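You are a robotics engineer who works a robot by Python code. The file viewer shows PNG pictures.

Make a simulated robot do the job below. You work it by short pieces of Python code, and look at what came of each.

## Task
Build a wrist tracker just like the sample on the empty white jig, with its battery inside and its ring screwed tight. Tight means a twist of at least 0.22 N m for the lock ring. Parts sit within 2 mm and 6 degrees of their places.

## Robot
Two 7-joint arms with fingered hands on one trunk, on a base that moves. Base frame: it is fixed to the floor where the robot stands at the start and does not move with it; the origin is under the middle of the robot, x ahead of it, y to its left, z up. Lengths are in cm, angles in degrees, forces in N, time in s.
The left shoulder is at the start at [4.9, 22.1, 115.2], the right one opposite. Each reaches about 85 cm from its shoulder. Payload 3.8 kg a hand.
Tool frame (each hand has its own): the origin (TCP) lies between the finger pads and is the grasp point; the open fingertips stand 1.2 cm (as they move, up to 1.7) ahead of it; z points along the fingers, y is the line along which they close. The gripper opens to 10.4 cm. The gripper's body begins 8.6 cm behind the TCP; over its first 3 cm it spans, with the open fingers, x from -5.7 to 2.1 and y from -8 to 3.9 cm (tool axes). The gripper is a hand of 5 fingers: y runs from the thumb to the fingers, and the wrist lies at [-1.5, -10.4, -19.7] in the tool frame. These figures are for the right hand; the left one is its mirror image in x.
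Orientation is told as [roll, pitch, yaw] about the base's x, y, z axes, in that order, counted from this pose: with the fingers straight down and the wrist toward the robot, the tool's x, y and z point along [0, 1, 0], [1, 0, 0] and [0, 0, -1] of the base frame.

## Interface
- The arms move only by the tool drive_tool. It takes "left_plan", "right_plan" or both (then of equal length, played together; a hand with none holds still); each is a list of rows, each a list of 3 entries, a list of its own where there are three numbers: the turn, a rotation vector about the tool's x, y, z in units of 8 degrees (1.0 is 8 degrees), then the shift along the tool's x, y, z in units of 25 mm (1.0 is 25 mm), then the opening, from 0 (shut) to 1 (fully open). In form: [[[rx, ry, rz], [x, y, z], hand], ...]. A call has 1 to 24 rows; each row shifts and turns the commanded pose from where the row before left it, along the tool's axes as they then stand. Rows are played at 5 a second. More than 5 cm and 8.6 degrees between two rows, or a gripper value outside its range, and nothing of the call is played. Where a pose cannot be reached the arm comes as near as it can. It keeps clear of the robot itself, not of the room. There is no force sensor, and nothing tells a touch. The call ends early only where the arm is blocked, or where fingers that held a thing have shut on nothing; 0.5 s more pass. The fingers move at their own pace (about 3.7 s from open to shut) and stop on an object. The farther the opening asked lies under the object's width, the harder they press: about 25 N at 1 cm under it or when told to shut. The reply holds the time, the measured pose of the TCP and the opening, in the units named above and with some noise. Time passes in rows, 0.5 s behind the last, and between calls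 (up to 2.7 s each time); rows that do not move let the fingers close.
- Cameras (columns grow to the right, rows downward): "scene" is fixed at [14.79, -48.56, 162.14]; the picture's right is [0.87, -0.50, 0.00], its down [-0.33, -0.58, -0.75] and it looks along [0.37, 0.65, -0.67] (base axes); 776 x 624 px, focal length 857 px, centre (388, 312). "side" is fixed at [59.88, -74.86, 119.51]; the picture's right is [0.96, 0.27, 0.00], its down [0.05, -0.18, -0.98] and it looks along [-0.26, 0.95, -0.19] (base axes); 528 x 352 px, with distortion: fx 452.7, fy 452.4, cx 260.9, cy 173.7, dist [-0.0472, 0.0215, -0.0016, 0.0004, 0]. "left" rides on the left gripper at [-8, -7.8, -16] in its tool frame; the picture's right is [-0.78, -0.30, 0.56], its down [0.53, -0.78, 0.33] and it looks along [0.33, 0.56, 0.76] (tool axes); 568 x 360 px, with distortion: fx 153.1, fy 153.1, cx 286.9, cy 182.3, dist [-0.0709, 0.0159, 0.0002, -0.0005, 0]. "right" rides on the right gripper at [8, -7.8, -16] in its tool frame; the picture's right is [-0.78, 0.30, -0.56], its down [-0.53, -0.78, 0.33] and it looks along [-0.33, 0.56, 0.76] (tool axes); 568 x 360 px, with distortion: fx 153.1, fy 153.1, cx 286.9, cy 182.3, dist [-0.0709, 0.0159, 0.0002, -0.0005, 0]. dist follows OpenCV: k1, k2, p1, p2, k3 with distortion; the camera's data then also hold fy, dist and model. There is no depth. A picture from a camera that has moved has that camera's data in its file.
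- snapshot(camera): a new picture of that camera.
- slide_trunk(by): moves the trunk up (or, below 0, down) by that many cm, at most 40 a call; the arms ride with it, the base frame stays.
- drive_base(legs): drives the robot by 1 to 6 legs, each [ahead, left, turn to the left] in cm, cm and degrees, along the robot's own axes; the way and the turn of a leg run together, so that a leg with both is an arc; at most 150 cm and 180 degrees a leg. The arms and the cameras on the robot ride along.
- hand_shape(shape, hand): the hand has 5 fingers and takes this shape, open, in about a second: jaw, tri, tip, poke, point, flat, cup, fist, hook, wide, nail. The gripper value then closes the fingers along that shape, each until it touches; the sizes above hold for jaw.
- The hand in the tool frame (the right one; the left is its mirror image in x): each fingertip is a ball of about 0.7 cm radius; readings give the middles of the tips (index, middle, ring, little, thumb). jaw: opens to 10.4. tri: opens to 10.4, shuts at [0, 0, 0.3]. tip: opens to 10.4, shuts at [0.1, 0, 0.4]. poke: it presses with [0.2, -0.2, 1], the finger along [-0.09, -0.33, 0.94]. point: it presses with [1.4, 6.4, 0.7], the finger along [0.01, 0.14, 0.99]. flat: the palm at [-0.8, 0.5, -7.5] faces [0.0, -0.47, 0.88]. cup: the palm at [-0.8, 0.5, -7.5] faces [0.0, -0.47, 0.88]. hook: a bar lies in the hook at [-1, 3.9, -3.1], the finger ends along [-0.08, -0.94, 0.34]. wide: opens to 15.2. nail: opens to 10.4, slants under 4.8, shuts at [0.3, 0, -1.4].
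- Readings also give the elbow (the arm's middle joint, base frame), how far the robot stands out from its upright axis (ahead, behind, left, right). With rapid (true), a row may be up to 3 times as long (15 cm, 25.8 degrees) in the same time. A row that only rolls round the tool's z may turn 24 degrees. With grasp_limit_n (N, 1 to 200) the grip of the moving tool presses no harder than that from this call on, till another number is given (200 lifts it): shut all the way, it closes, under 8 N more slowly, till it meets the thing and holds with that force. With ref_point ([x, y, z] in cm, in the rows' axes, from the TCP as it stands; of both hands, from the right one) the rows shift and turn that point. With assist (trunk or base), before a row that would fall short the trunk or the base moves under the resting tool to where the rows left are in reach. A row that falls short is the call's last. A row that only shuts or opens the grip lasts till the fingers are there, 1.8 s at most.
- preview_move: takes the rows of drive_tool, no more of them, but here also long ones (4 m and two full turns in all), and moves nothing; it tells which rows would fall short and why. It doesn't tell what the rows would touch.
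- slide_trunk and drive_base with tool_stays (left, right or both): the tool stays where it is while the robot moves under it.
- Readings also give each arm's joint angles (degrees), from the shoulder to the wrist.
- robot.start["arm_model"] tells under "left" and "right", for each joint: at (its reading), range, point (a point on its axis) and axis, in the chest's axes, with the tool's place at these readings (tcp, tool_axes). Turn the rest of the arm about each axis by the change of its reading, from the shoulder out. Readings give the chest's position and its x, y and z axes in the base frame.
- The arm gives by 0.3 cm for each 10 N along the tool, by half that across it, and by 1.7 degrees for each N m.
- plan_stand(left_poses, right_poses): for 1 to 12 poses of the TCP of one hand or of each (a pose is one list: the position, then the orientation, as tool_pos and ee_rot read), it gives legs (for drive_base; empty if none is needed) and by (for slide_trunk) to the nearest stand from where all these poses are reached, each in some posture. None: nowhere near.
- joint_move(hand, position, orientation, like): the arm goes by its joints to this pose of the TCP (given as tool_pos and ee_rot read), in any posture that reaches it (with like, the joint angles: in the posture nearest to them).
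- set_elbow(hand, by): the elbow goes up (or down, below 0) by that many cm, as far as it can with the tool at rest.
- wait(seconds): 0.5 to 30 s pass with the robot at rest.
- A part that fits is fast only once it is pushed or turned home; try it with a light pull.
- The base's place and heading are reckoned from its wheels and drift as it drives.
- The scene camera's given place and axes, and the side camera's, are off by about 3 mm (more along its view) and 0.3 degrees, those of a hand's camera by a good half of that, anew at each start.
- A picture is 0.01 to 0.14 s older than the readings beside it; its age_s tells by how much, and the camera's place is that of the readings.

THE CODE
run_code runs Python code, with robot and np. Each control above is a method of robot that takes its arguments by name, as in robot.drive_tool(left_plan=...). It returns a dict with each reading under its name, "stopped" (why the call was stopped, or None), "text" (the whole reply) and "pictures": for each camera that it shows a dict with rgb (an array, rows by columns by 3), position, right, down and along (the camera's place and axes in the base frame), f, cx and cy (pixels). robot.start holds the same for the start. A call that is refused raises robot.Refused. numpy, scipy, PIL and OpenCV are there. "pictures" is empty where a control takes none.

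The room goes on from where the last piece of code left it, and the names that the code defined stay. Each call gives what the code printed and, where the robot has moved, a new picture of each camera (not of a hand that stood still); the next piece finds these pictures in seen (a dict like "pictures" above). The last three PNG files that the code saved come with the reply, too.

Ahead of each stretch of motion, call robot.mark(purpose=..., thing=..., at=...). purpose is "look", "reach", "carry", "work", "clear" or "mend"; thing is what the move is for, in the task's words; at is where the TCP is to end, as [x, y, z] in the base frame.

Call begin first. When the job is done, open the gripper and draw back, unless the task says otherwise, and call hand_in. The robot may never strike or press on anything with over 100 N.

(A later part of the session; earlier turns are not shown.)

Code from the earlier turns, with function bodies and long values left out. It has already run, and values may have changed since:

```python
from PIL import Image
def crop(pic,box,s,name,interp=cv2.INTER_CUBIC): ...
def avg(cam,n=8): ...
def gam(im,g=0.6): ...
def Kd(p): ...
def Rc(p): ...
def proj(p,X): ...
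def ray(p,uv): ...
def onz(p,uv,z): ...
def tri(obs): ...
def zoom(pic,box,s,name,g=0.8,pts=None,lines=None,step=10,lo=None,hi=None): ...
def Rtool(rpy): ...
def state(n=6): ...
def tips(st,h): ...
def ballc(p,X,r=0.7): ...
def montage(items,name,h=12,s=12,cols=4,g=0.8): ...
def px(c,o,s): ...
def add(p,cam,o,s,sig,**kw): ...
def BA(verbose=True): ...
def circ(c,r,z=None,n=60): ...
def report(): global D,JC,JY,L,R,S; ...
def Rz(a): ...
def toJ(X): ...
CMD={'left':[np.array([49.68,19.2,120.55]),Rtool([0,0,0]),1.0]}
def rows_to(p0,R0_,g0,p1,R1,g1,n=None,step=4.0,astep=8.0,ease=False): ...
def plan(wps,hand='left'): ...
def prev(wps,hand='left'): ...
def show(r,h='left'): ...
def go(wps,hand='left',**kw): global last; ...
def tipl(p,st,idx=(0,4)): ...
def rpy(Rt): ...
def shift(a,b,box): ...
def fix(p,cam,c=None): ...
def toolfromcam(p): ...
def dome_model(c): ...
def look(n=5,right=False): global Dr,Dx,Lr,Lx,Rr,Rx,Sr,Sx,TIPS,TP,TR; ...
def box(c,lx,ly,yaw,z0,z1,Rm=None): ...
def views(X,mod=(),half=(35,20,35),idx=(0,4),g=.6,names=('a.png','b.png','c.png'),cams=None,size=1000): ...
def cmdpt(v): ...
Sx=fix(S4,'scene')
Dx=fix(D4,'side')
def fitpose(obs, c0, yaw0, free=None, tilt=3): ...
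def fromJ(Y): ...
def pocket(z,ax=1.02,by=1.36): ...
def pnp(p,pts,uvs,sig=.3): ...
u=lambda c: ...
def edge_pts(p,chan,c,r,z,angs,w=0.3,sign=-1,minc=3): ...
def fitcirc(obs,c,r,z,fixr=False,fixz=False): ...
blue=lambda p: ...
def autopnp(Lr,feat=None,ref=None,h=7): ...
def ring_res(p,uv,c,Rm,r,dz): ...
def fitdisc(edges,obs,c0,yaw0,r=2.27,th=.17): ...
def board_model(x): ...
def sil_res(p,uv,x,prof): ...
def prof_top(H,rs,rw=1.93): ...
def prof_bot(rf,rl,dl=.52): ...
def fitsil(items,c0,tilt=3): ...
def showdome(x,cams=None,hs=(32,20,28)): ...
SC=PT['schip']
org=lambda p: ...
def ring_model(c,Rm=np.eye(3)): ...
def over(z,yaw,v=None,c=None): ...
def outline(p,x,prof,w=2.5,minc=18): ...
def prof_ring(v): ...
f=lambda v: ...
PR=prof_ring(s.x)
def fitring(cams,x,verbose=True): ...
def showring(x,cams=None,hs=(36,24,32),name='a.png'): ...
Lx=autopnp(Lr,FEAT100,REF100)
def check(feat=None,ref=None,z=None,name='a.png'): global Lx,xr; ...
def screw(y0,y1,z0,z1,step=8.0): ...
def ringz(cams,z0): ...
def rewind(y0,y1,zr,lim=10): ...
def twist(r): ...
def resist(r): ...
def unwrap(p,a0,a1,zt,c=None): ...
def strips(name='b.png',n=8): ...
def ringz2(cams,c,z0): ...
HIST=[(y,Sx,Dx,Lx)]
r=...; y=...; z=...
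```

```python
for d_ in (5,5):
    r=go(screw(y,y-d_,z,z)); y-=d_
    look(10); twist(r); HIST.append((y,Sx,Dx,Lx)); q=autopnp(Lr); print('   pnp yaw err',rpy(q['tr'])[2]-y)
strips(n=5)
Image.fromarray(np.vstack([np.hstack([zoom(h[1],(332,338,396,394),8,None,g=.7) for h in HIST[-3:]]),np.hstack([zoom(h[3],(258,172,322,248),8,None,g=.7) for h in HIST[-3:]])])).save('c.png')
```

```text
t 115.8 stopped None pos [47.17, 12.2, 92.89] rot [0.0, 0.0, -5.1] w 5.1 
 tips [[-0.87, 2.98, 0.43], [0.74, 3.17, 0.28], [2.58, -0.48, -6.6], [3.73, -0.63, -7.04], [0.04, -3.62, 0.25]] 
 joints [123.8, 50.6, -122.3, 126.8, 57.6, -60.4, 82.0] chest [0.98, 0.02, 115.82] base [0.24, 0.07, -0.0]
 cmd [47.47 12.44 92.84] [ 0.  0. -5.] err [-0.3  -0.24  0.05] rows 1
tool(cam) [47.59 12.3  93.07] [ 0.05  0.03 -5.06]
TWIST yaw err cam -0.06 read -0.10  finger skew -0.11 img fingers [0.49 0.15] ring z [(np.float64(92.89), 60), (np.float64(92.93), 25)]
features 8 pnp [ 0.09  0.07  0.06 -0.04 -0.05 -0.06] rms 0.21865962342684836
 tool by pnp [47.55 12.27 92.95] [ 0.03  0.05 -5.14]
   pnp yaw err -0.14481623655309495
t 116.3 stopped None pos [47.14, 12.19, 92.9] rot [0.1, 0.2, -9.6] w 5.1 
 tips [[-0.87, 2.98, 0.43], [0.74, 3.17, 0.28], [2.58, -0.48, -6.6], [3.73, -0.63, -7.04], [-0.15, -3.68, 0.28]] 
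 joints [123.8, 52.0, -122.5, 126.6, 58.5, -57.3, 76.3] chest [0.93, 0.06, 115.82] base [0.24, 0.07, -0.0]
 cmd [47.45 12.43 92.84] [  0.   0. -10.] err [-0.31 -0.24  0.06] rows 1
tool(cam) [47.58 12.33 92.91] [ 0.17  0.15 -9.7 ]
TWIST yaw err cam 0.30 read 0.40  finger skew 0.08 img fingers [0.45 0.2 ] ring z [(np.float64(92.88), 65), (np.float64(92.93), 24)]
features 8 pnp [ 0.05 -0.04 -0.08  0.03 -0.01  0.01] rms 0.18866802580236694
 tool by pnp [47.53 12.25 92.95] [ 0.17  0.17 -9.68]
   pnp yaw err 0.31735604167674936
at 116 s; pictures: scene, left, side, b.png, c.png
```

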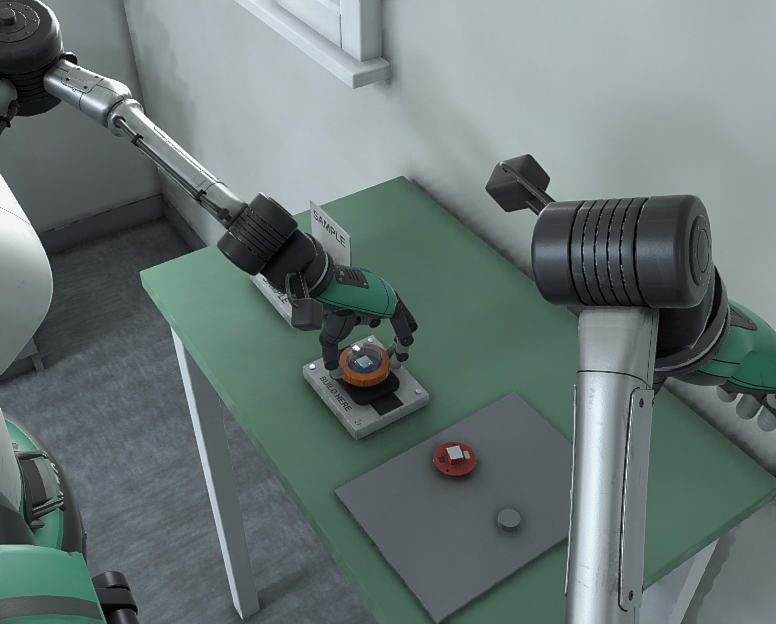

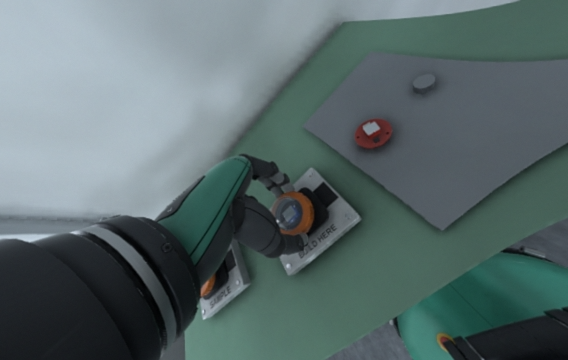

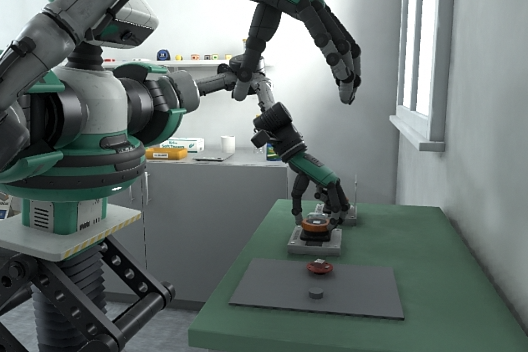

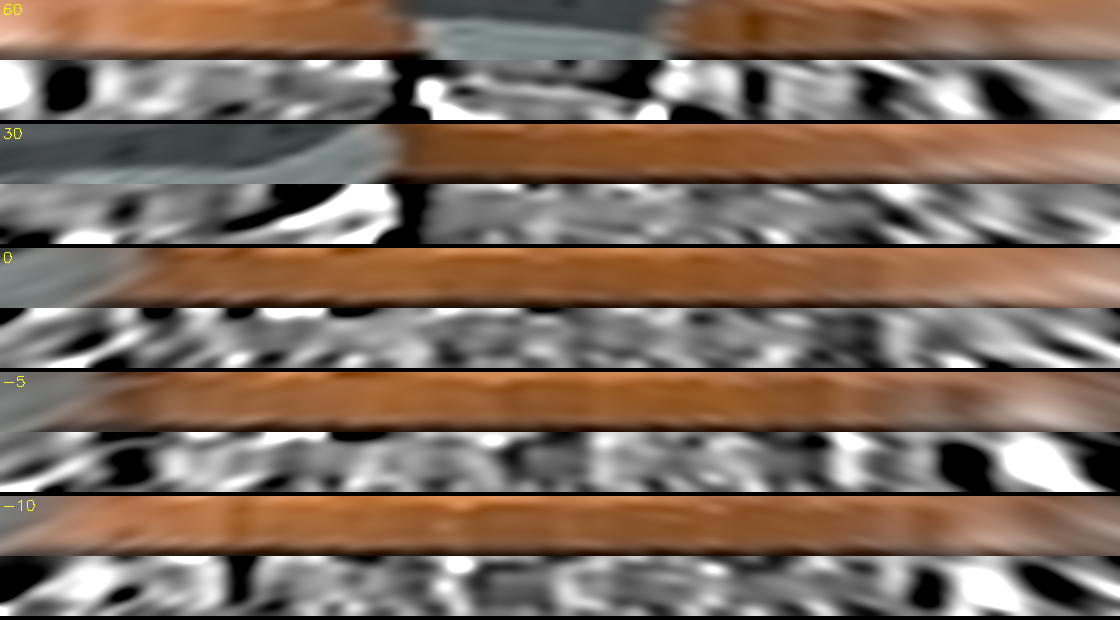

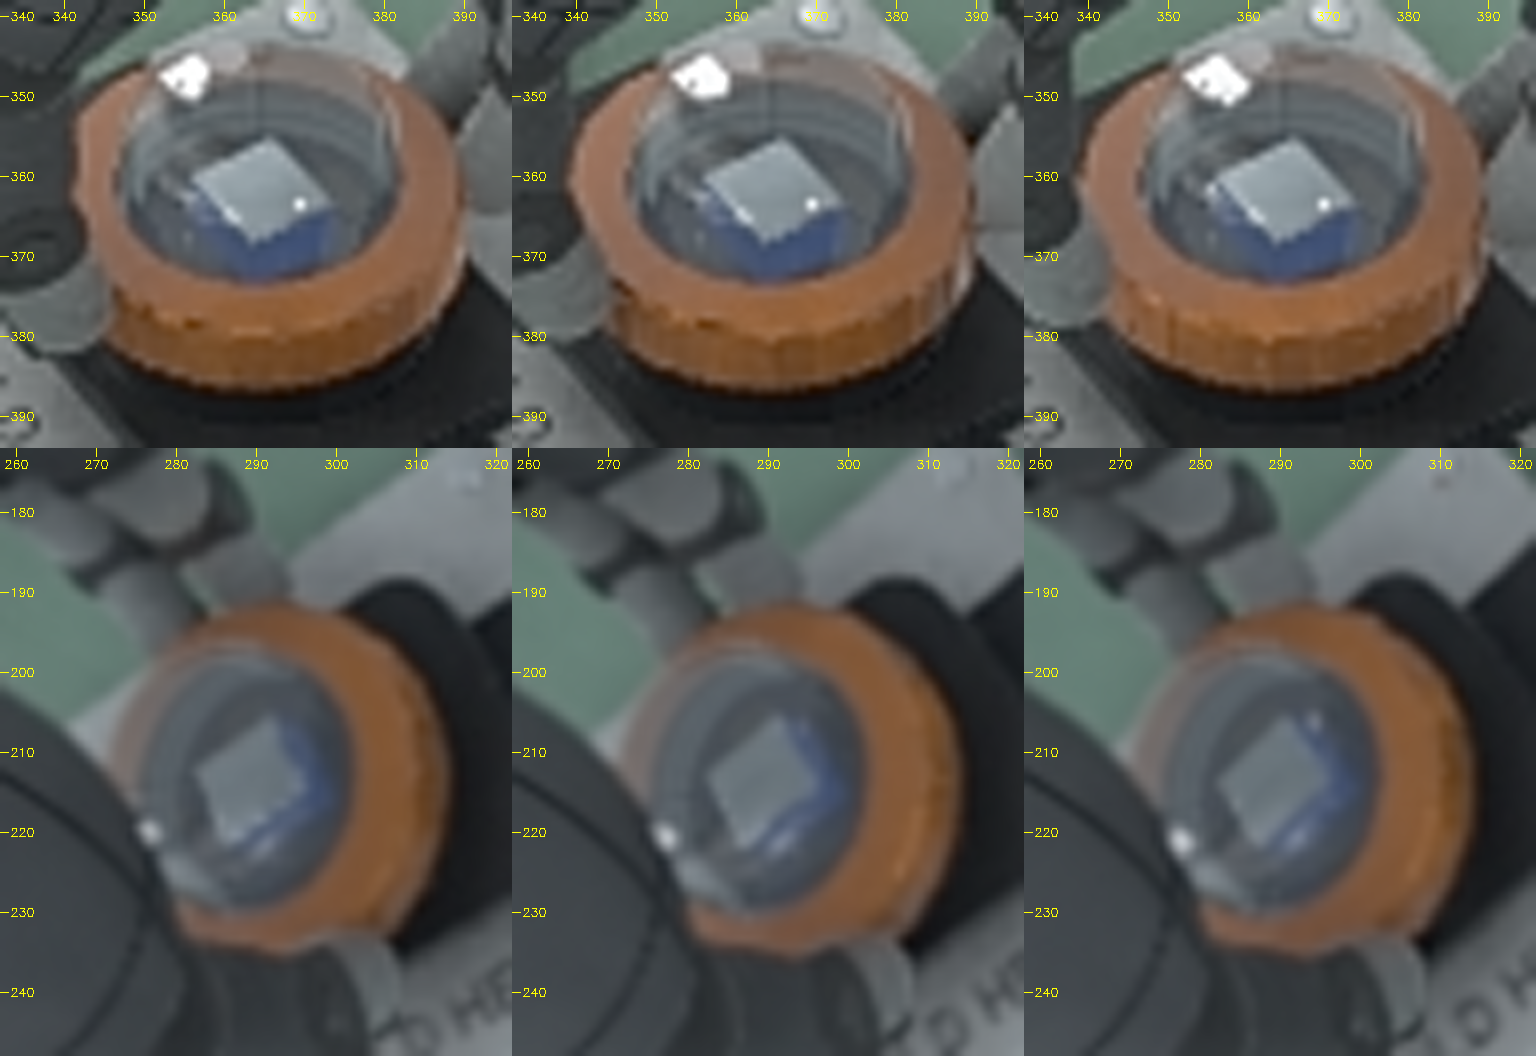

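```python
for k in range(4):
    r=go(screw(y,y-20,z,z-0.009)); y-=20; z-=0.009
    look(8); twist(r); HIST.append((y,Sx,Dx,Lx))
    t=np.array(r['left_fingertips']); e=(rpy(TR)[2]-rpy(CMD['left'][1])[2]+180)%360-180
    if e>0.6 or (t[0,0]+t[1,0])/2-t[4,0]>0.3 or r['stopped']: break
strips(n=6)
Image.fromarray(np.vstack([np.hstack([zoom(h[1],(332,338,396,394),8,None,g=.7) for h in HIST[-3:]]),np.hstack([zoom(h[3],(258,172,322,248),8,None,g=.7) for h in HIST[-3:]])])).save('c.png')
```

```text
t 117.2 stopped None pos [47.18, 12.26, 93.02] rot [0.2, 0.0, -29.8] w 5.1 
 tips [[-0.87, 2.98, 0.43], [0.74, 3.17, 0.28], [2.58, -0.48, -6.6], [3.73, -0.63, -7.04], [-0.15, -3.68, 0.28]] 
 joints [125.9, 56.4, -125.2, 124.5, 68.4, -43.8, 48.1] chest [0.92, 0.01, 115.83] base [0.24, 0.07, -0.0]
 cmd [47.39 12.38 92.83] [  0.   0. -30.] err [-0.21 -0.12  0.19] rows 3
tool(cam) [47.31 12.16 92.99] [  0.32   0.15 -29.73]
TWIST yaw err cam 0.27 read 0.20  finger skew 0.08 img fingers [0.53 0.05] ring z [(np.float64(92.87), 70), (np.float64(92.93), 17)]
t 118.2 stopped None pos [47.12, 12.3, 92.95] rot [0.4, -0.1, -49.9] w 5.1 
 tips [[-0.87, 2.98, 0.43], [0.74, 3.17, 0.28], [2.58, -0.48, -6.6], [3.73, -0.63, -7.04], [-0.15, -3.68, 0.28]] 
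 joints [120.6, 59.3, -120.1, 119.0, 89.0, -38.9, 9.7] chest [0.92, -0.0, 115.85] base [0.24, 0.07, -0.0]
 cmd [47.31 12.35 92.83] [  0.   0. -50.] err [-0.19 -0.05  0.12] rows 3
tool(cam) [47.23 12.21 92.98] [  0.24   0.04 -49.98]
TWIST yaw err cam 0.02 read 0.10  finger skew 0.08 img fingers [ 0.56 -0.2 ] ring z [(np.float64(92.86), 61), (np.float64(92.91), 15)]
t 119.3 stopped None pos [47.06, 12.29, 92.95] rot [-0.3, -0.1, -69.9] w 5.1 
 tips [[-0.87, 2.98, 0.43], [0.74, 3.17, 0.28], [2.58, -0.48, -6.6], [3.73, -0.63, -7.04], [-0.15, -3.68, 0.28]] 
 joints [114.6, 58.4, -113.8, 111.0, 112.0, -44.1, -28.1] chest [1.03, -0.05, 115.57] base [0.24, 0.07, -0.0]
 cmd [47.23 12.36 92.82] [  0.   0. -70.] err [-0.17 -0.07  0.13] rows 3
tool(cam) [47.2  12.32 92.97] [ -0.08  -0.14 -69.92]
TWIST yaw err cam 0.08 read 0.10  finger skew 0.08 img fingers [ 0.5  -0.09] ring z [(np.float64(92.84), 40), (np.float64(92.92), 16)]
t 120.3 stopped None pos [46.92, 12.38, 92.93] rot [0.0, 0.1, -89.6] w 5.1 
 tips [[-0.87, 2.98, 0.43], [0.74, 3.17, 0.28], [2.58, -0.48, -6.6], [3.73, -0.63, -7.04], [-0.15, -3.68, 0.28]] 
 joints [109.0, 54.4, -107.7, 102.3, 124.3, -55.5, -54.8] chest [1.01, -0.01, 115.55] base [0.24, 0.07, -0.0]
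 cmd [47.15 12.39 92.81] [  0.   0. -90.] err [-0.23 -0.01  0.12] rows 3
tool(cam) [47.14 12.36 92.77] [  0.15   0.28 -89.74]
TWIST yaw err cam 0.26 read 0.40  finger skew 0.08 img fingers [ 0.82 -0.2 ] ring z [(np.float64(92.84), 34), (np.float64(92.88), 17)]
at 120 s; pictures: scene, left, side, b.png, c.png
```

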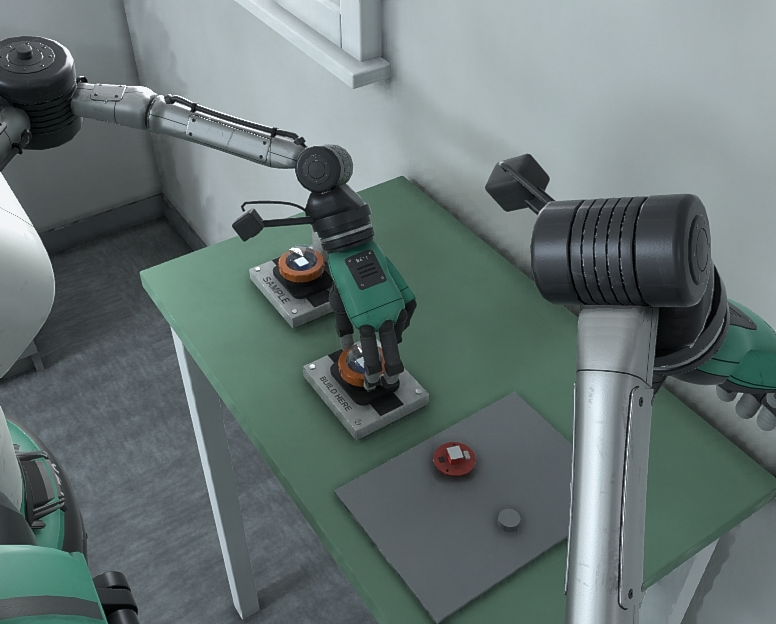

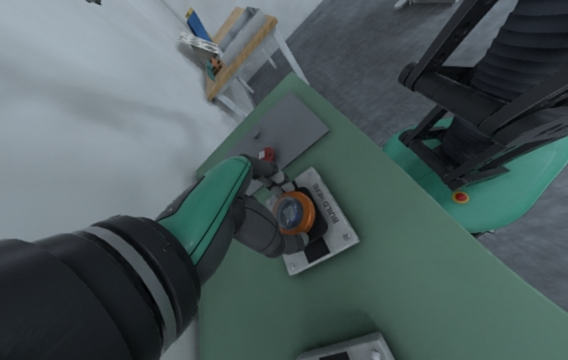

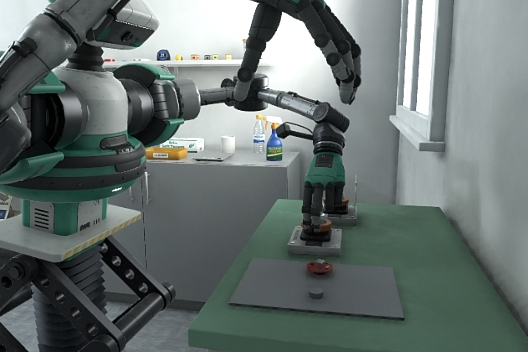

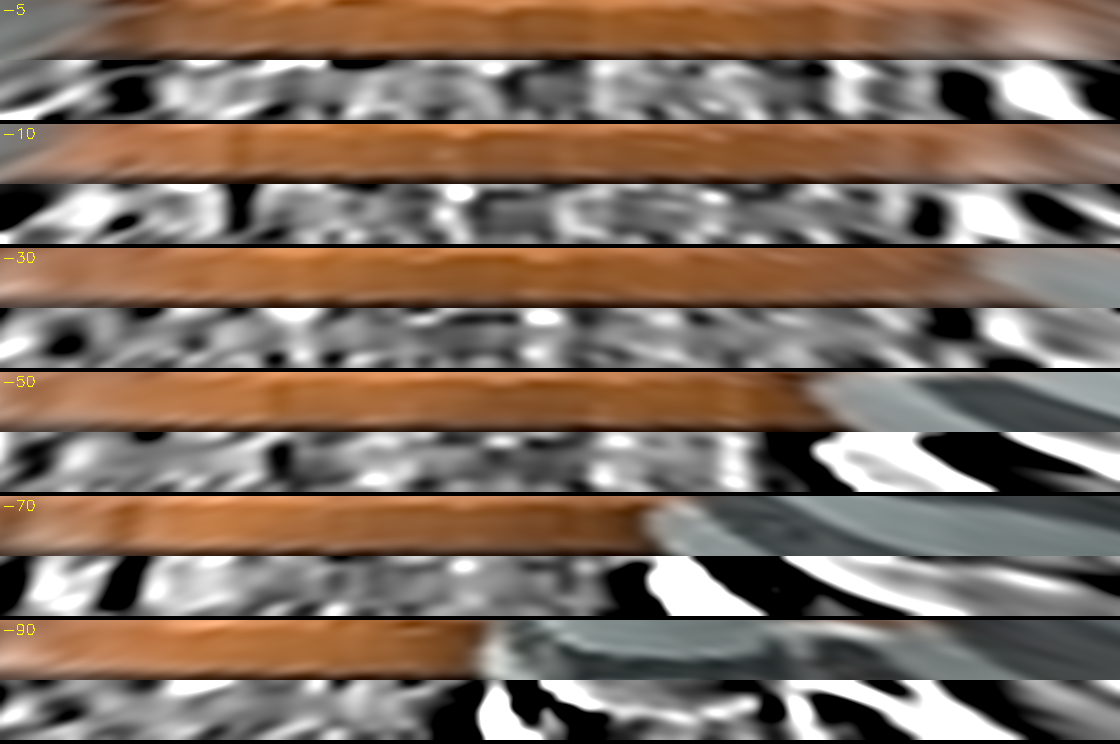

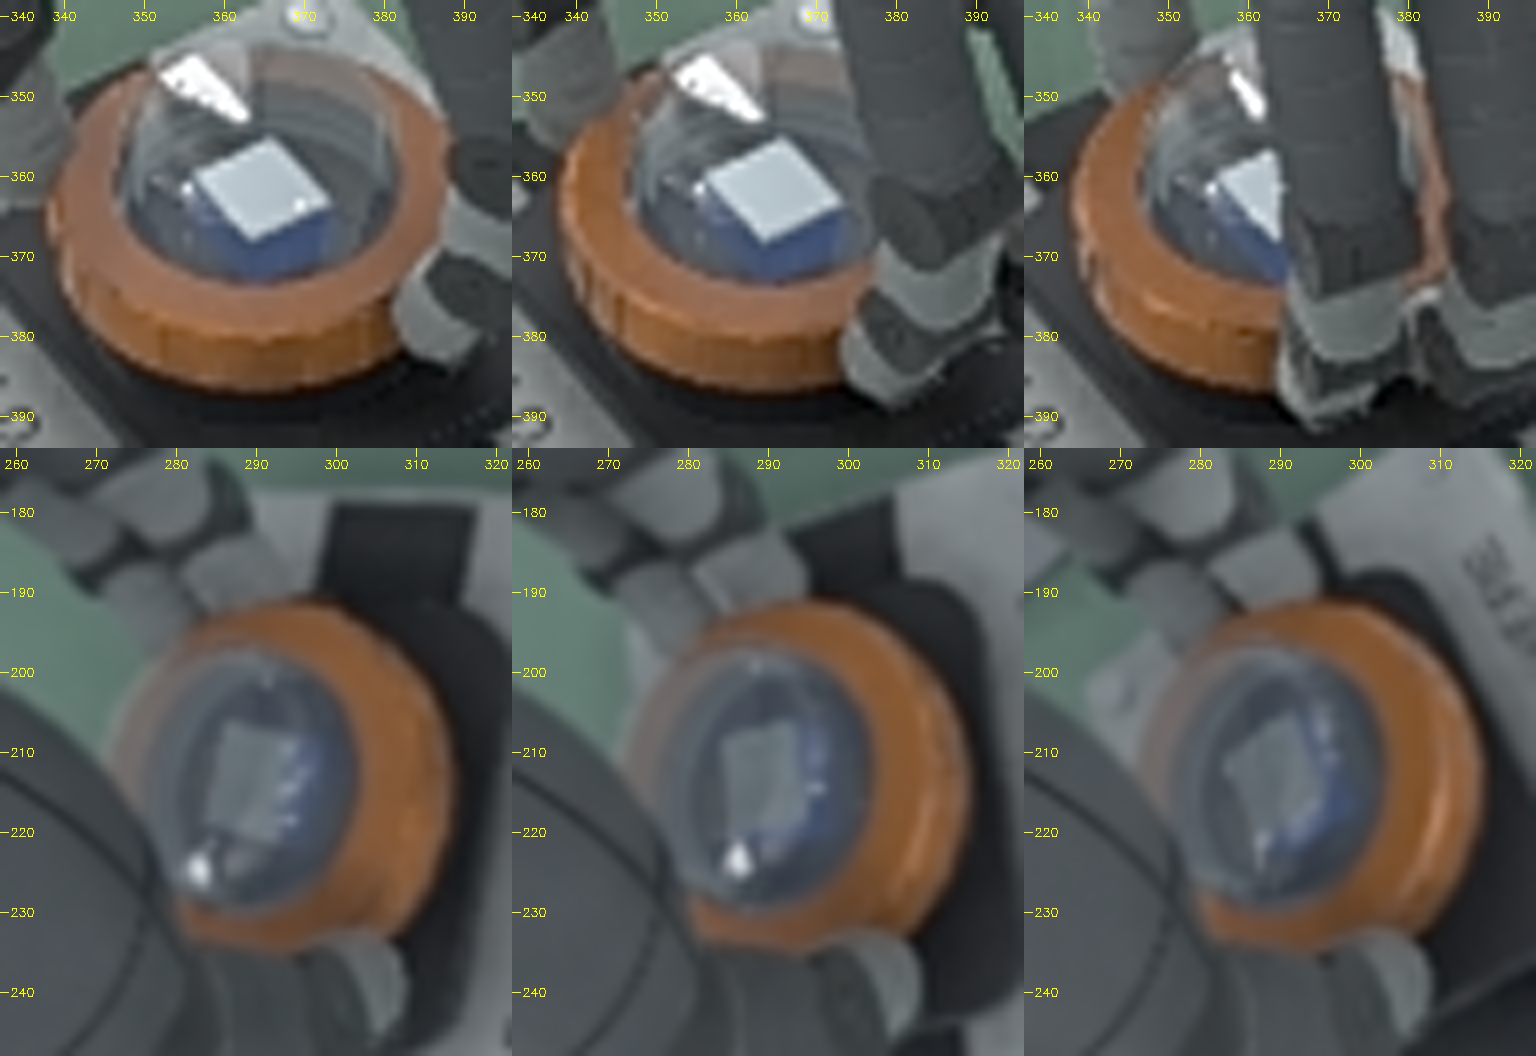

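```python
for k in range(6):
    r=go(screw(y,y-20,z,z)); y-=20
    look(8); twist(r); HIST.append((y,Sx,Dx,Lx))
    t=np.array(r['left_fingertips']); e=(rpy(TR)[2]-rpy(CMD['left'][1])[2]+180)%360-180
    if e>0.55 or (t[0,0]+t[1,0])/2-t[4,0]>0.3 or r['stopped']: break
strips(n=6)
Image.fromarray(np.vstack([np.hstack([zoom(h[1],(332,338,396,394),8,None,g=.7) for h in HIST[-3:]]),np.hstack([zoom(h[3],(258,172,322,248),8,None,g=.7) for h in HIST[-3:]])])).save('c.png')
```

```text
t 121.2 stopped None pos [47.06, 12.51, 92.97] rot [0.1, 0.0, -109.6] w 5.1 
 tips [[-1.01, 3.07, 0.46], [0.85, 3.32, 0.39], [2.58, -0.48, -6.6], [3.73, -0.63, -7.04], [-0.25, -3.56, 0.3]] 
 joints [105.7, 48.4, -104.3, 93.1, 130.9, -68.7, -75.7] chest [1.03, -0.01, 115.54] base [0.24, 0.07, -0.0]
 cmd [47.09 12.45 92.81] [   0.    0. -110.] err [-0.03  0.06  0.16] rows 3
tool(cam) [47.14 12.61 93.11] [   0.19    0.05 -109.56]
TWIST yaw err cam 0.44 read 0.40  finger skew 0.17 img fingers [ 0.74 -0.49] ring z [(np.float64(92.96), 37), (np.float64(92.87), 15)]
t 122.1 stopped None pos [46.93, 12.54, 93.02] rot [-0.1, 0.1, -129.7] w 5.12 
 tips [[-1.01, 3.07, 0.46], [0.85, 3.32, 0.39], [2.58, -0.48, -6.6], [3.73, -0.63, -7.04], [-0.25, -3.56, 0.3]] 
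 joints [103.3, 41.3, -102.0, 84.1, 132.3, -82.4, -92.8] chest [0.96, -0.04, 115.79] base [0.24, 0.07, -0.0]
 cmd [47.05 12.52 92.81] [   0.    0. -130.] err [-0.12  0.02  0.21] rows 3
tool(cam) [47.19 12.65 92.9 ] [  -0.04    0.21 -129.72]
TWIST yaw err cam 0.28 read 0.30  finger skew 0.17 img fingers [ 0.46 -0.57] ring z [(np.float64(92.79), 22), (np.float64(92.88), 20)]
t 123.3 stopped None pos [47.17, 12.53, 93.02] rot [-0.2, 0.0, -149.5] w 5.14 
 tips [[-0.83, 3.3, 0.42], [0.81, 3.2, 0.41], [2.58, -0.48, -6.6], [3.73, -0.63, -7.04], [0.26, -3.63, 0.22]] 
 joints [102.9, 33.9, -102.1, 76.6, 131.4, -94.1, -108.8] chest [1.0, -0.07, 115.79] base [0.25, 0.06, -0.0]
 cmd [47.04 12.6  92.81] [   0.    0. -150.] err [ 0.13 -0.07  0.21] rows 3
tool(cam) [47.28 12.47 92.97] [   0.04    0.12 -149.6 ]
TWIST yaw err cam 0.40 read 0.50  finger skew -0.27 img fingers [-0.09 -0.71] ring z [(np.float64(92.8), 26), (np.float64(92.87), 24)]
t 124.4 stopped None pos [47.1, 12.65, 93.01] rot [0.2, -0.1, -169.3] w 5.1 
 tips [[-0.92, 3.26, 0.37], [0.78, 3.3, 0.49], [2.58, -0.48, -6.6], [3.73, -0.63, -7.04], [-0.31, -3.6, 0.3]] 
 joints [103.0, 28.2, -102.6, 72.6, 127.7, -103.5, -124.5] chest [0.97, -0.04, 115.79] base [0.24, 0.08, -0.0]
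 cmd [47.06 12.68 92.81] [   0.    0. -170.] err [ 0.04 -0.03  0.2 ] rows 3
tool(cam) [47.19 12.83 92.97] [   0.27    0.04 -169.27]
TWIST yaw err cam 0.73 read 0.70  finger skew 0.24 img fingers [ 0.55 -0.47] ring z [(np.float64(92.81), 44), (np.float64(92.88), 28)]
at 124 s; pictures: scene, left, side, b.png, c.png
```

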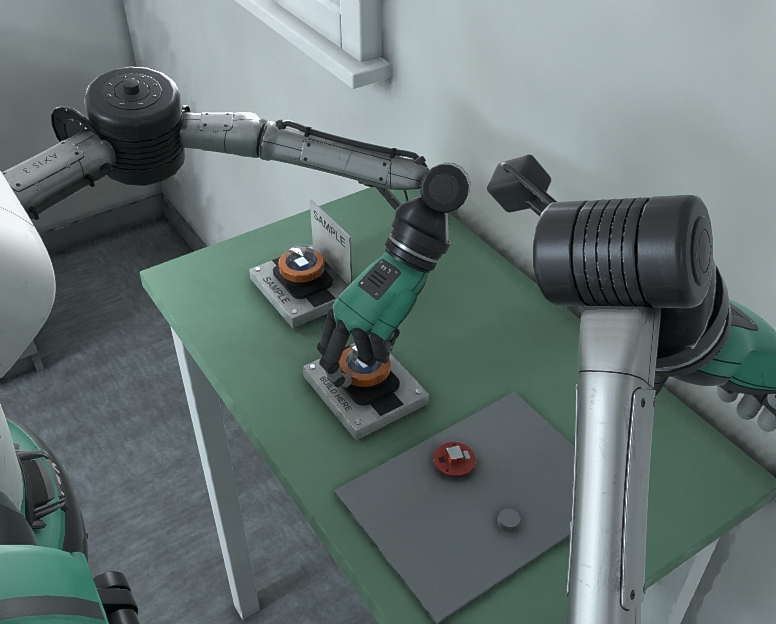

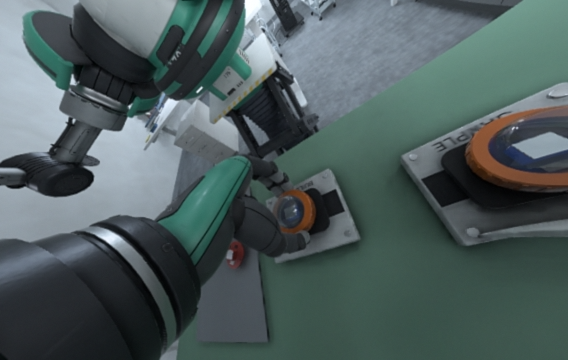

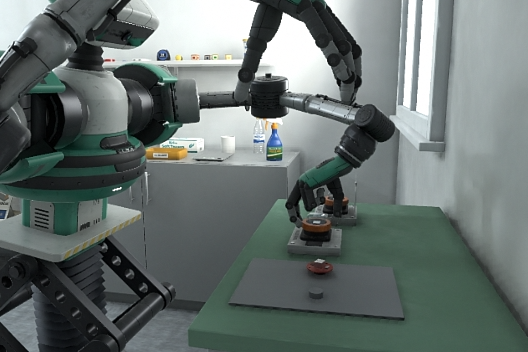

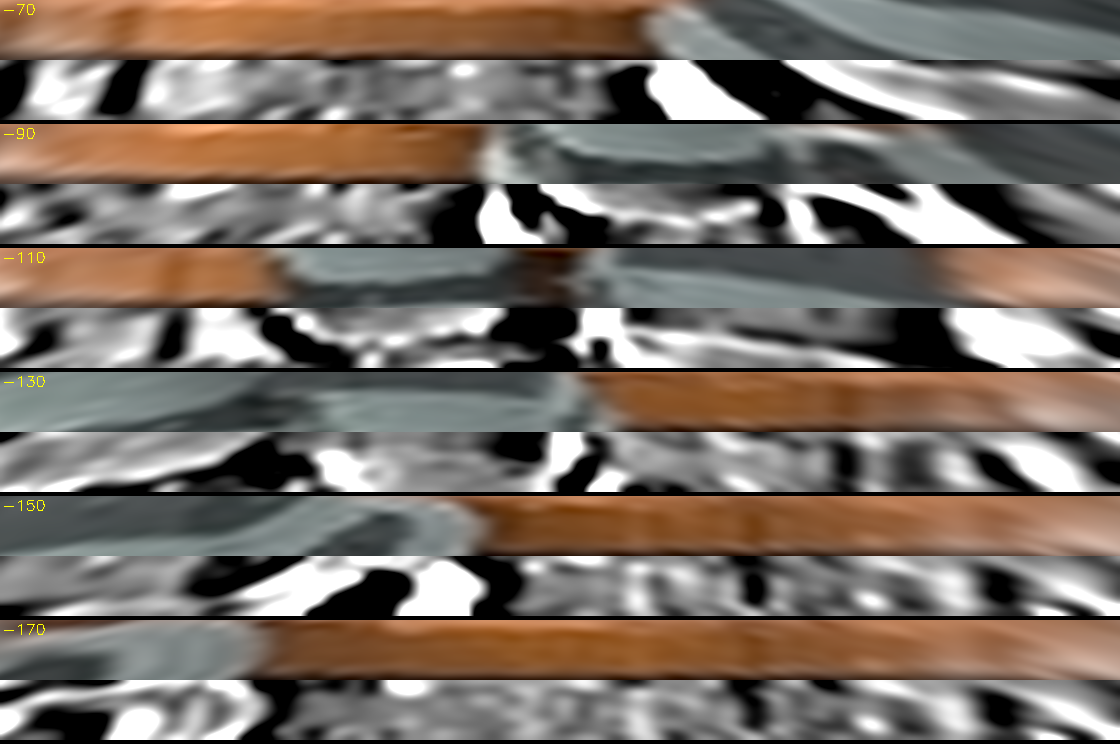

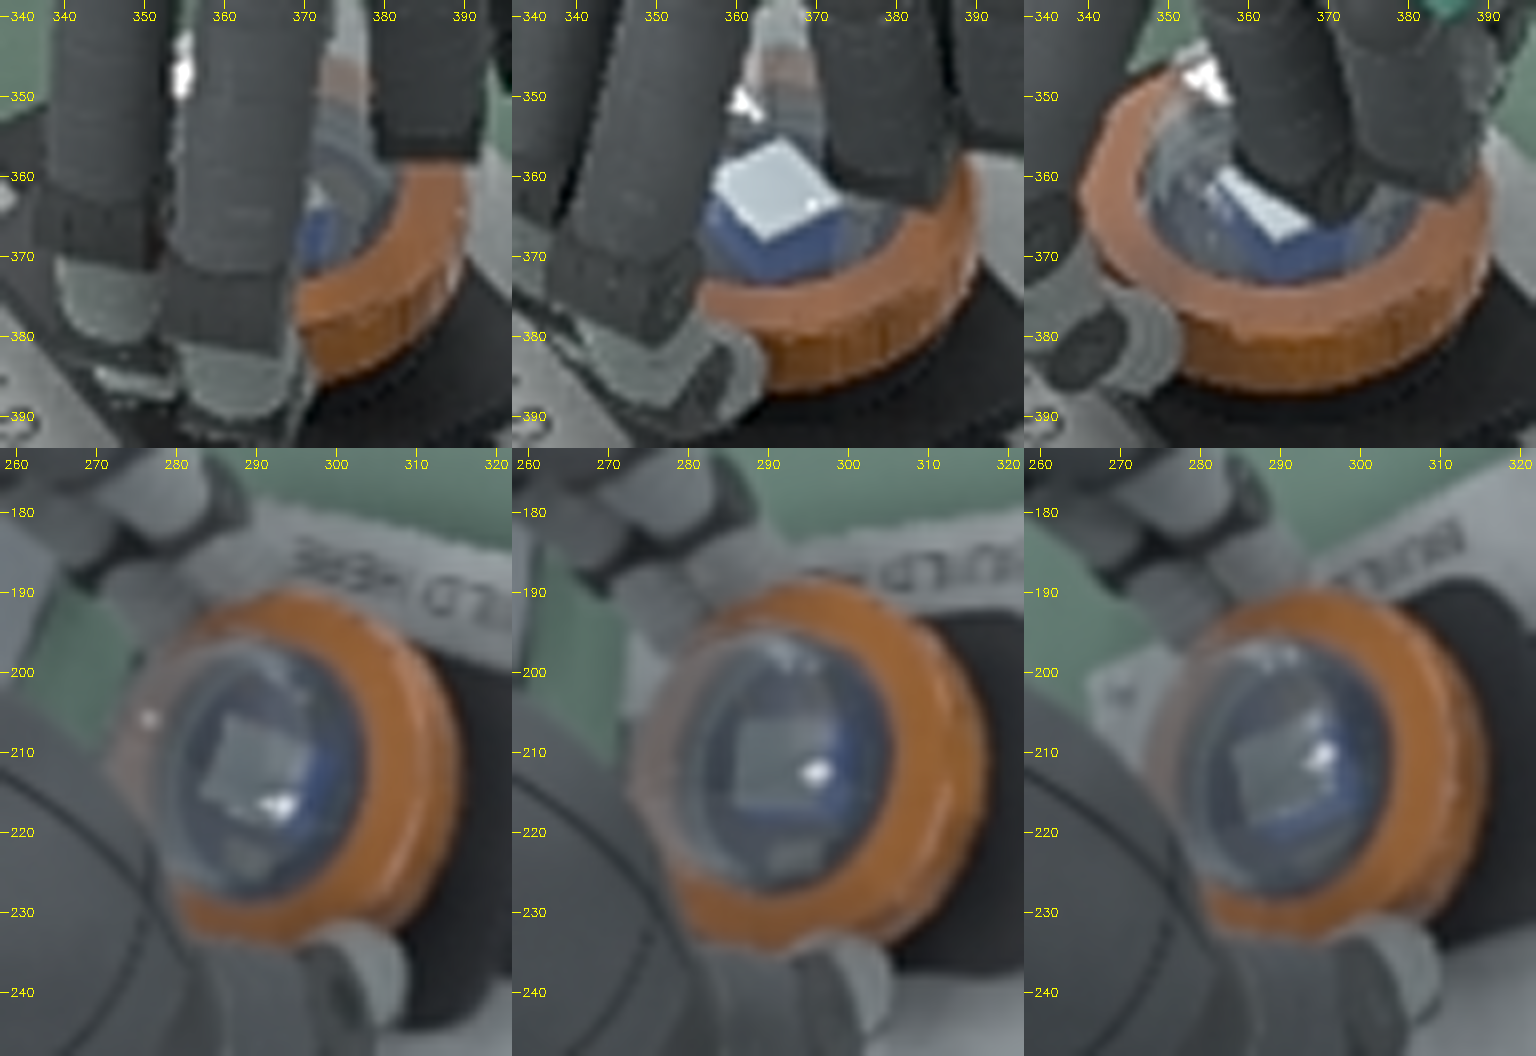

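```python
r=go([dict(n=1)]+screw(y,y-6,z,z+0.05,step=3),grasp_limit_n=15); y-=6; z+=0.05
look(8); twist(r); HIST.append((y,Sx,Dx,Lx))
e=(rpy(TR)[2]-rpy(CMD['left'][1])[2]+180)%360-180
if e<0.9:
    r=go(screw(y,y-6,z,z,step=3)); y-=6
    look(8); twist(r); HIST.append((y,Sx,Dx,Lx))
strips(n=4)
Image.fromarray(np.vstack([np.hstack([zoom(h[1],(332,338,396,394),8,None,g=.7) for h in HIST[-3:]]),np.hstack([zoom(h[3],(258,172,322,248),8,None,g=.7) for h in HIST[-3:]])])).save('c.png')
```

```text
t 125.5 stopped None pos [47.13, 12.7, 93.03] rot [-0.1, -0.2, -174.9] w 5.11 
 tips [[-0.81, 3.26, 0.42], [0.78, 3.3, 0.49], [2.58, -0.48, -6.6], [3.73, -0.63, -7.04], [-0.32, -3.5, 0.36]] 
 joints [102.8, 26.5, -102.4, 71.5, 125.9, -106.2, -128.9] chest [0.94, -0.02, 115.79] base [0.24, 0.07, -0.0]
 cmd [47.07 12.7  92.86] [   0.    0. -176.] err [ 0.06 -0.    0.17] rows 3
tool(cam) [47.06 12.71 92.96] [  -0.01   -0.21 -175.05]
TWIST yaw err cam 0.95 read 1.10  finger skew 0.30 img fingers [-0.1  -0.32] ring z [(np.float64(92.81), 48), (np.float64(92.87), 28)]
at 125 s; pictures: scene, left, side, b.png, c.png
```

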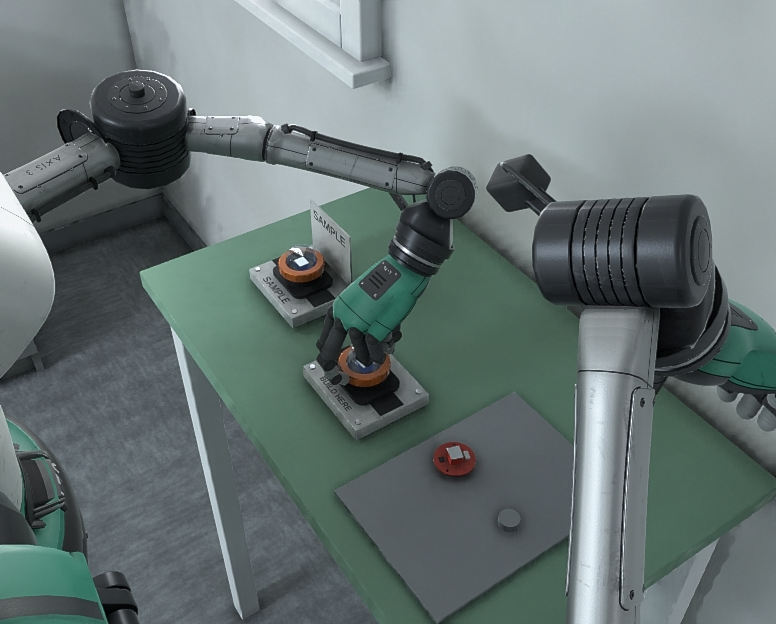

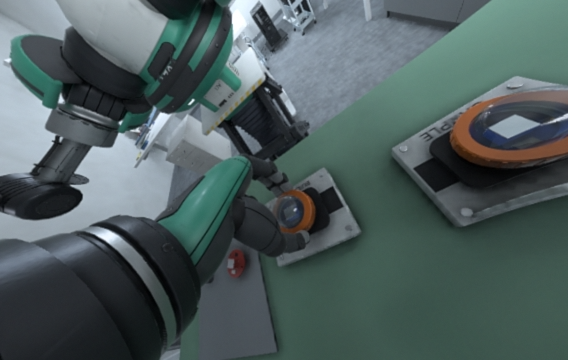

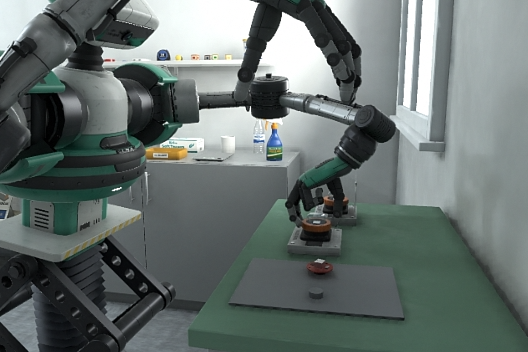

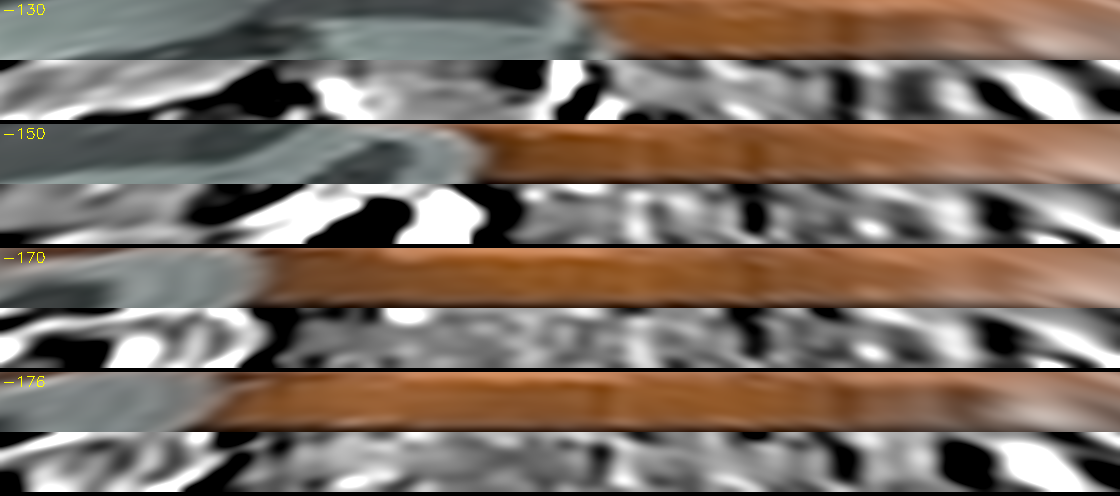

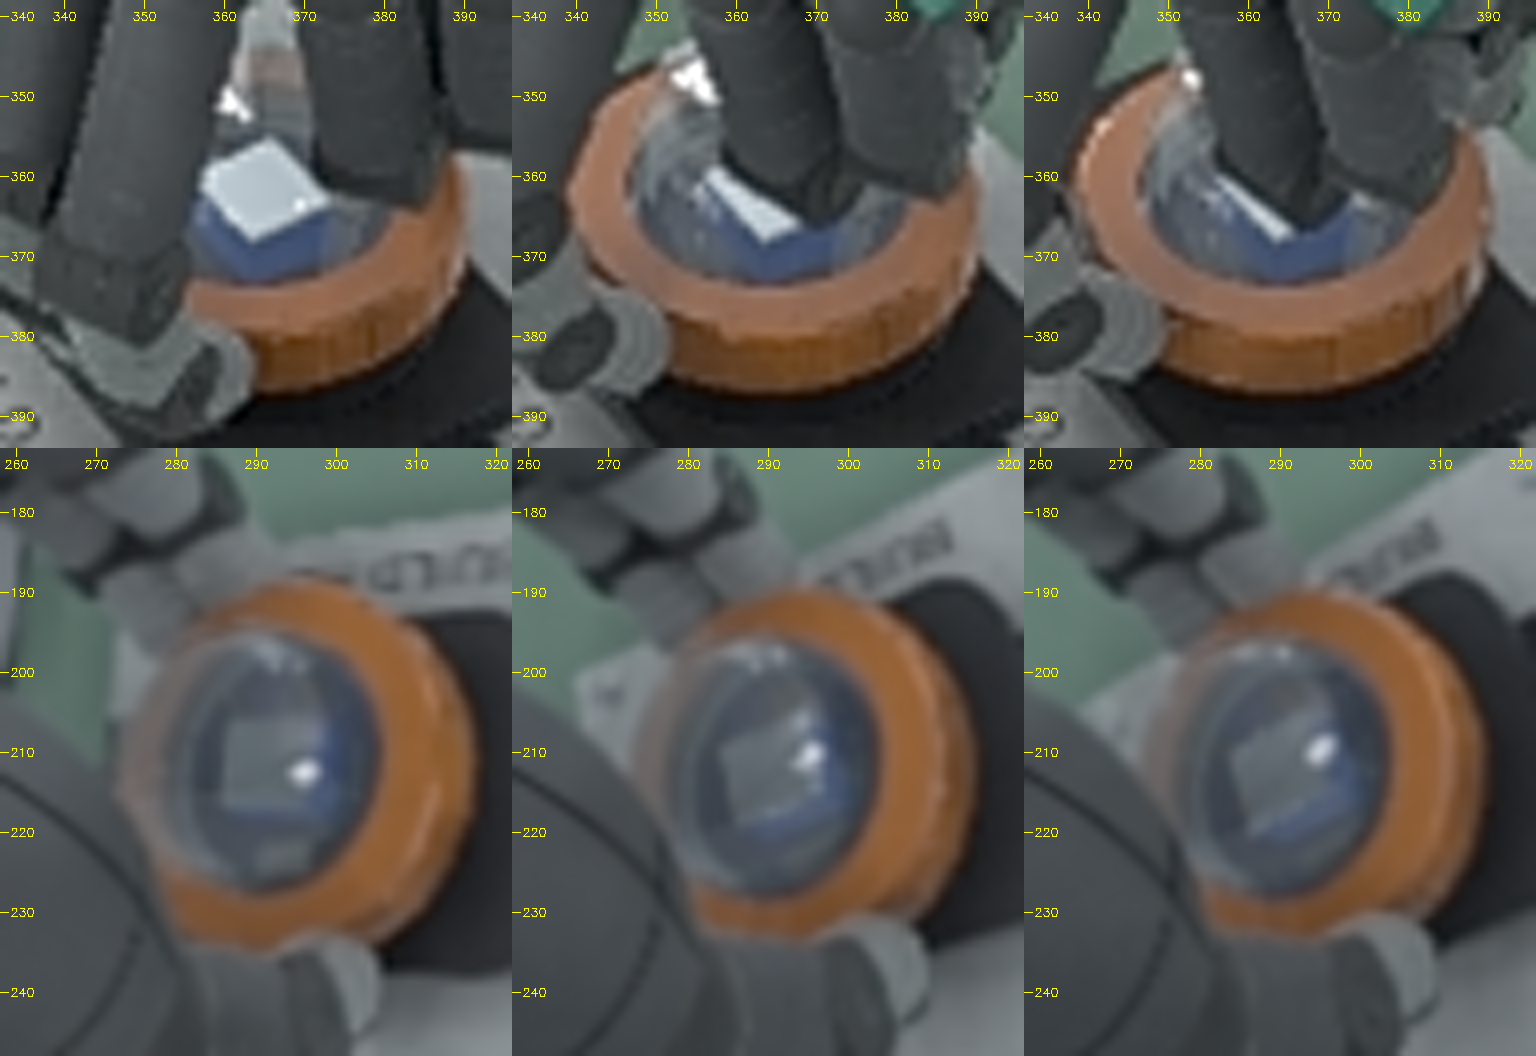

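```python
look()
from PIL import Image
Image.fromarray(np.clip(Sr['rgb'],0,255).astype('uint8')).save('/tmp/s.png')
Image.fromarray(np.clip(Dr['rgb'],0,255).astype('uint8')).save('/tmp/d.png')
Image.fromarray(np.clip(Lr['rgb'],0,255).astype('uint8')).save('/tmp/l.png')
print(last['text'])
prev([dict(w=8.0,n=1),dict(n=2),dict(d=[0,0,6],n=3),dict(d=[-2,0,9],n=3)])
```

```text
tool(cam) [47.06 12.71 92.96] [  -0.01   -0.21 -175.05]
time_s: 125.5
left_tool_pos: [47.13, 12.7, 93.03]
left_ee_rot: [-0.1, -0.2, -174.9]
left_gripper_width: 5.11
left_shape: tri
left_fingertips: [[-0.81, 3.26, 0.42], [0.78, 3.3, 0.49], [2.58, -0.48, -6.6], [3.73, -0.63, -7.04], [-0.32, -3.5, 0.36]]
left_joint angles: [102.8, 26.5, -102.4, 71.5, 125.9, -106.2, -128.9]
left_elbow: [32.56, 32.52, 116.97]
right_tool_pos: [49.86, -26.02, 118.99]
right_ee_rot: [0.0, 0.0, 0.1]
right_gripper_width: 10.34
right_shape: jaw
right_fingertips: [[0.55, 5.79, 0.35], [-1.06, 5.85, 0.46], [-2.73, 5.88, 0.03], [-4.32, 5.73, -1.91], [0.01, -5.88, 0.17]]
right_joint angles: [90.8, 53.7, -38.9, 106.2, -110.8, 108.4, -142.2]
right_elbow: [23.92, -44.43, 115.21]
left joints allow a turn about the tool's z of: [50.0, -280.0]
trunk travel left (down, up): [-23.0, 22.6]
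robot x, y, heading: [0.24, 0.07, -0.0]
stands out: [64.0, 31.6, 40.0, 52.5]
chest position: [0.94, -0.02, 115.79]
chest axes: [[0.9909, 0.0, -0.1349], [-0.0001, 1.0, -0.0002], [0.1349, 0.0002, 0.9909]]
9 every row is in reach
left fingertips at the last pose, as now bent (base frame): [[41.8, 13.2, 107.7], [41.8, 11.6, 107.6], [45.7, 10.2, 114.7], [45.9, 9.0, 115.2], [48.5, 13.2, 107.8]]
at 125 s; pictures: scene, side, s.png, d.png, l.png
```

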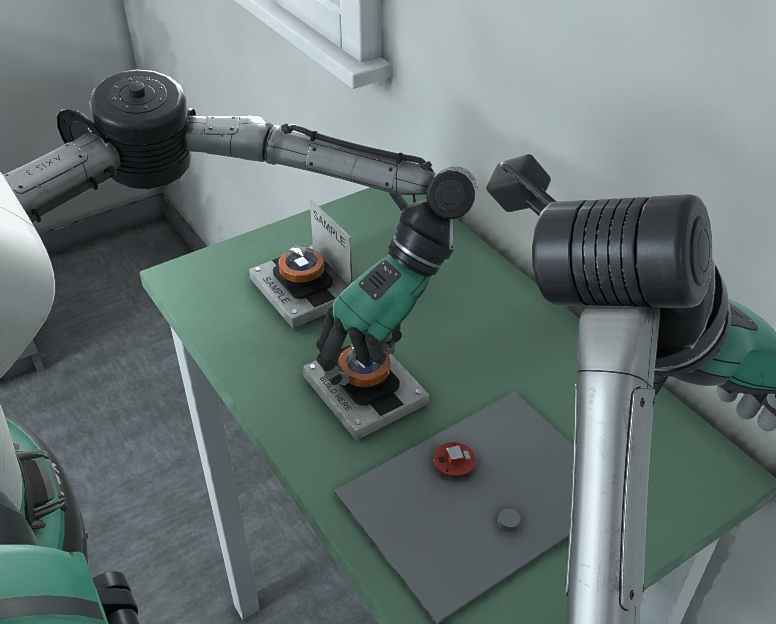

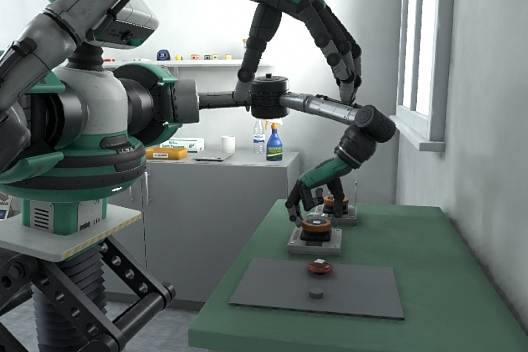

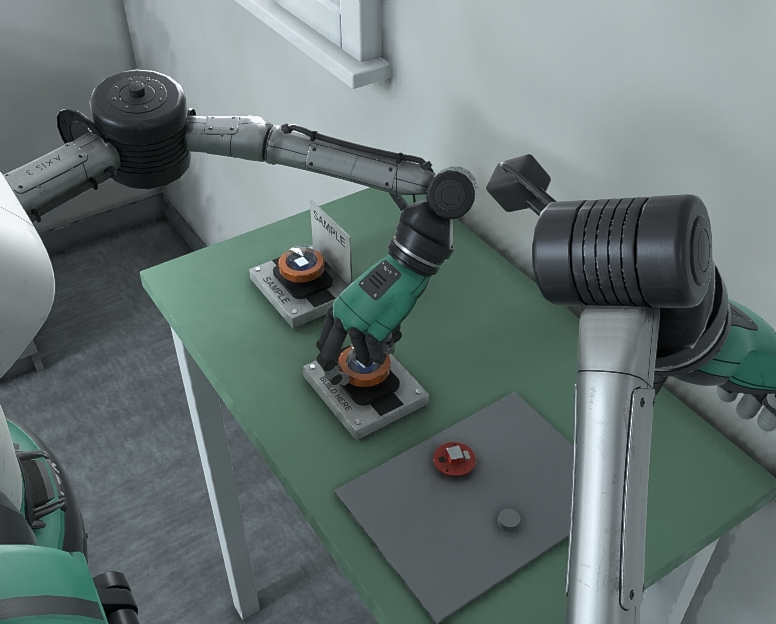

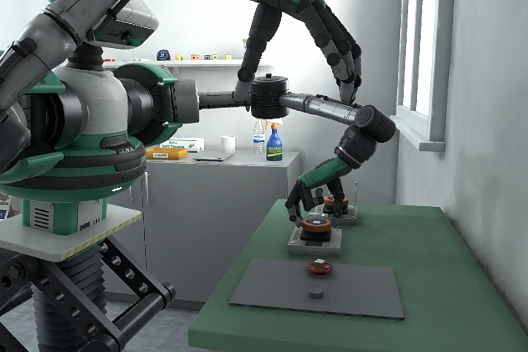

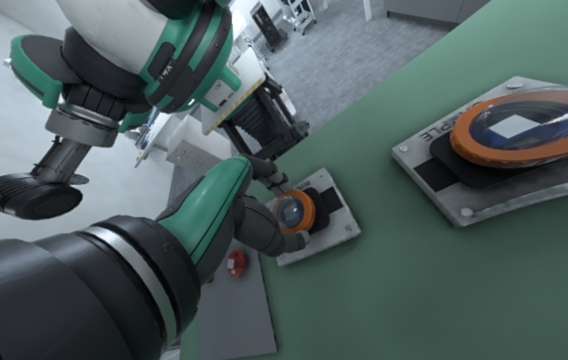

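```python
robot.mark(purpose='clear',thing='lock ring',at=[45.07,12.7,107.86])
r=go([dict(w=8.0,n=1),dict(n=1),dict(d=[0,0,6],w=9.0,n=3),dict(d=[-2,0,9],w=10.4,n=3)])
look()
print('ring z',ringz((Sx,Dx),92.9))
```

```text
t 128.6 stopped None pos [44.99, 12.64, 108.17] rot [0.1, -0.1, -175.6] w 10.02 
 tips [[-0.84, 5.81, 0.3], [0.77, 5.84, 0.32], [2.5, -0.67, -5.63], [3.69, -0.85, -6.16], [-0.06, -6.0, 0.11]] 
 joints [121.5, 27.0, -105.7, 73.8, 141.4, -115.2, -124.3] chest [0.93, -0.12, 115.9] base [0.24, 0.07, -0.0]
 cmd [ 45.07  12.7  107.86] [   0.    0. -176.] err [-0.08 -0.06  0.31] rows 8
tool(cam) [ 45.21  12.64 108.13] [   0.2    -0.01 -175.79]
ring z [(np.float64(92.84), 71), (np.float64(92.9), 34)]
at 129 s; pictures: scene, left, side
```

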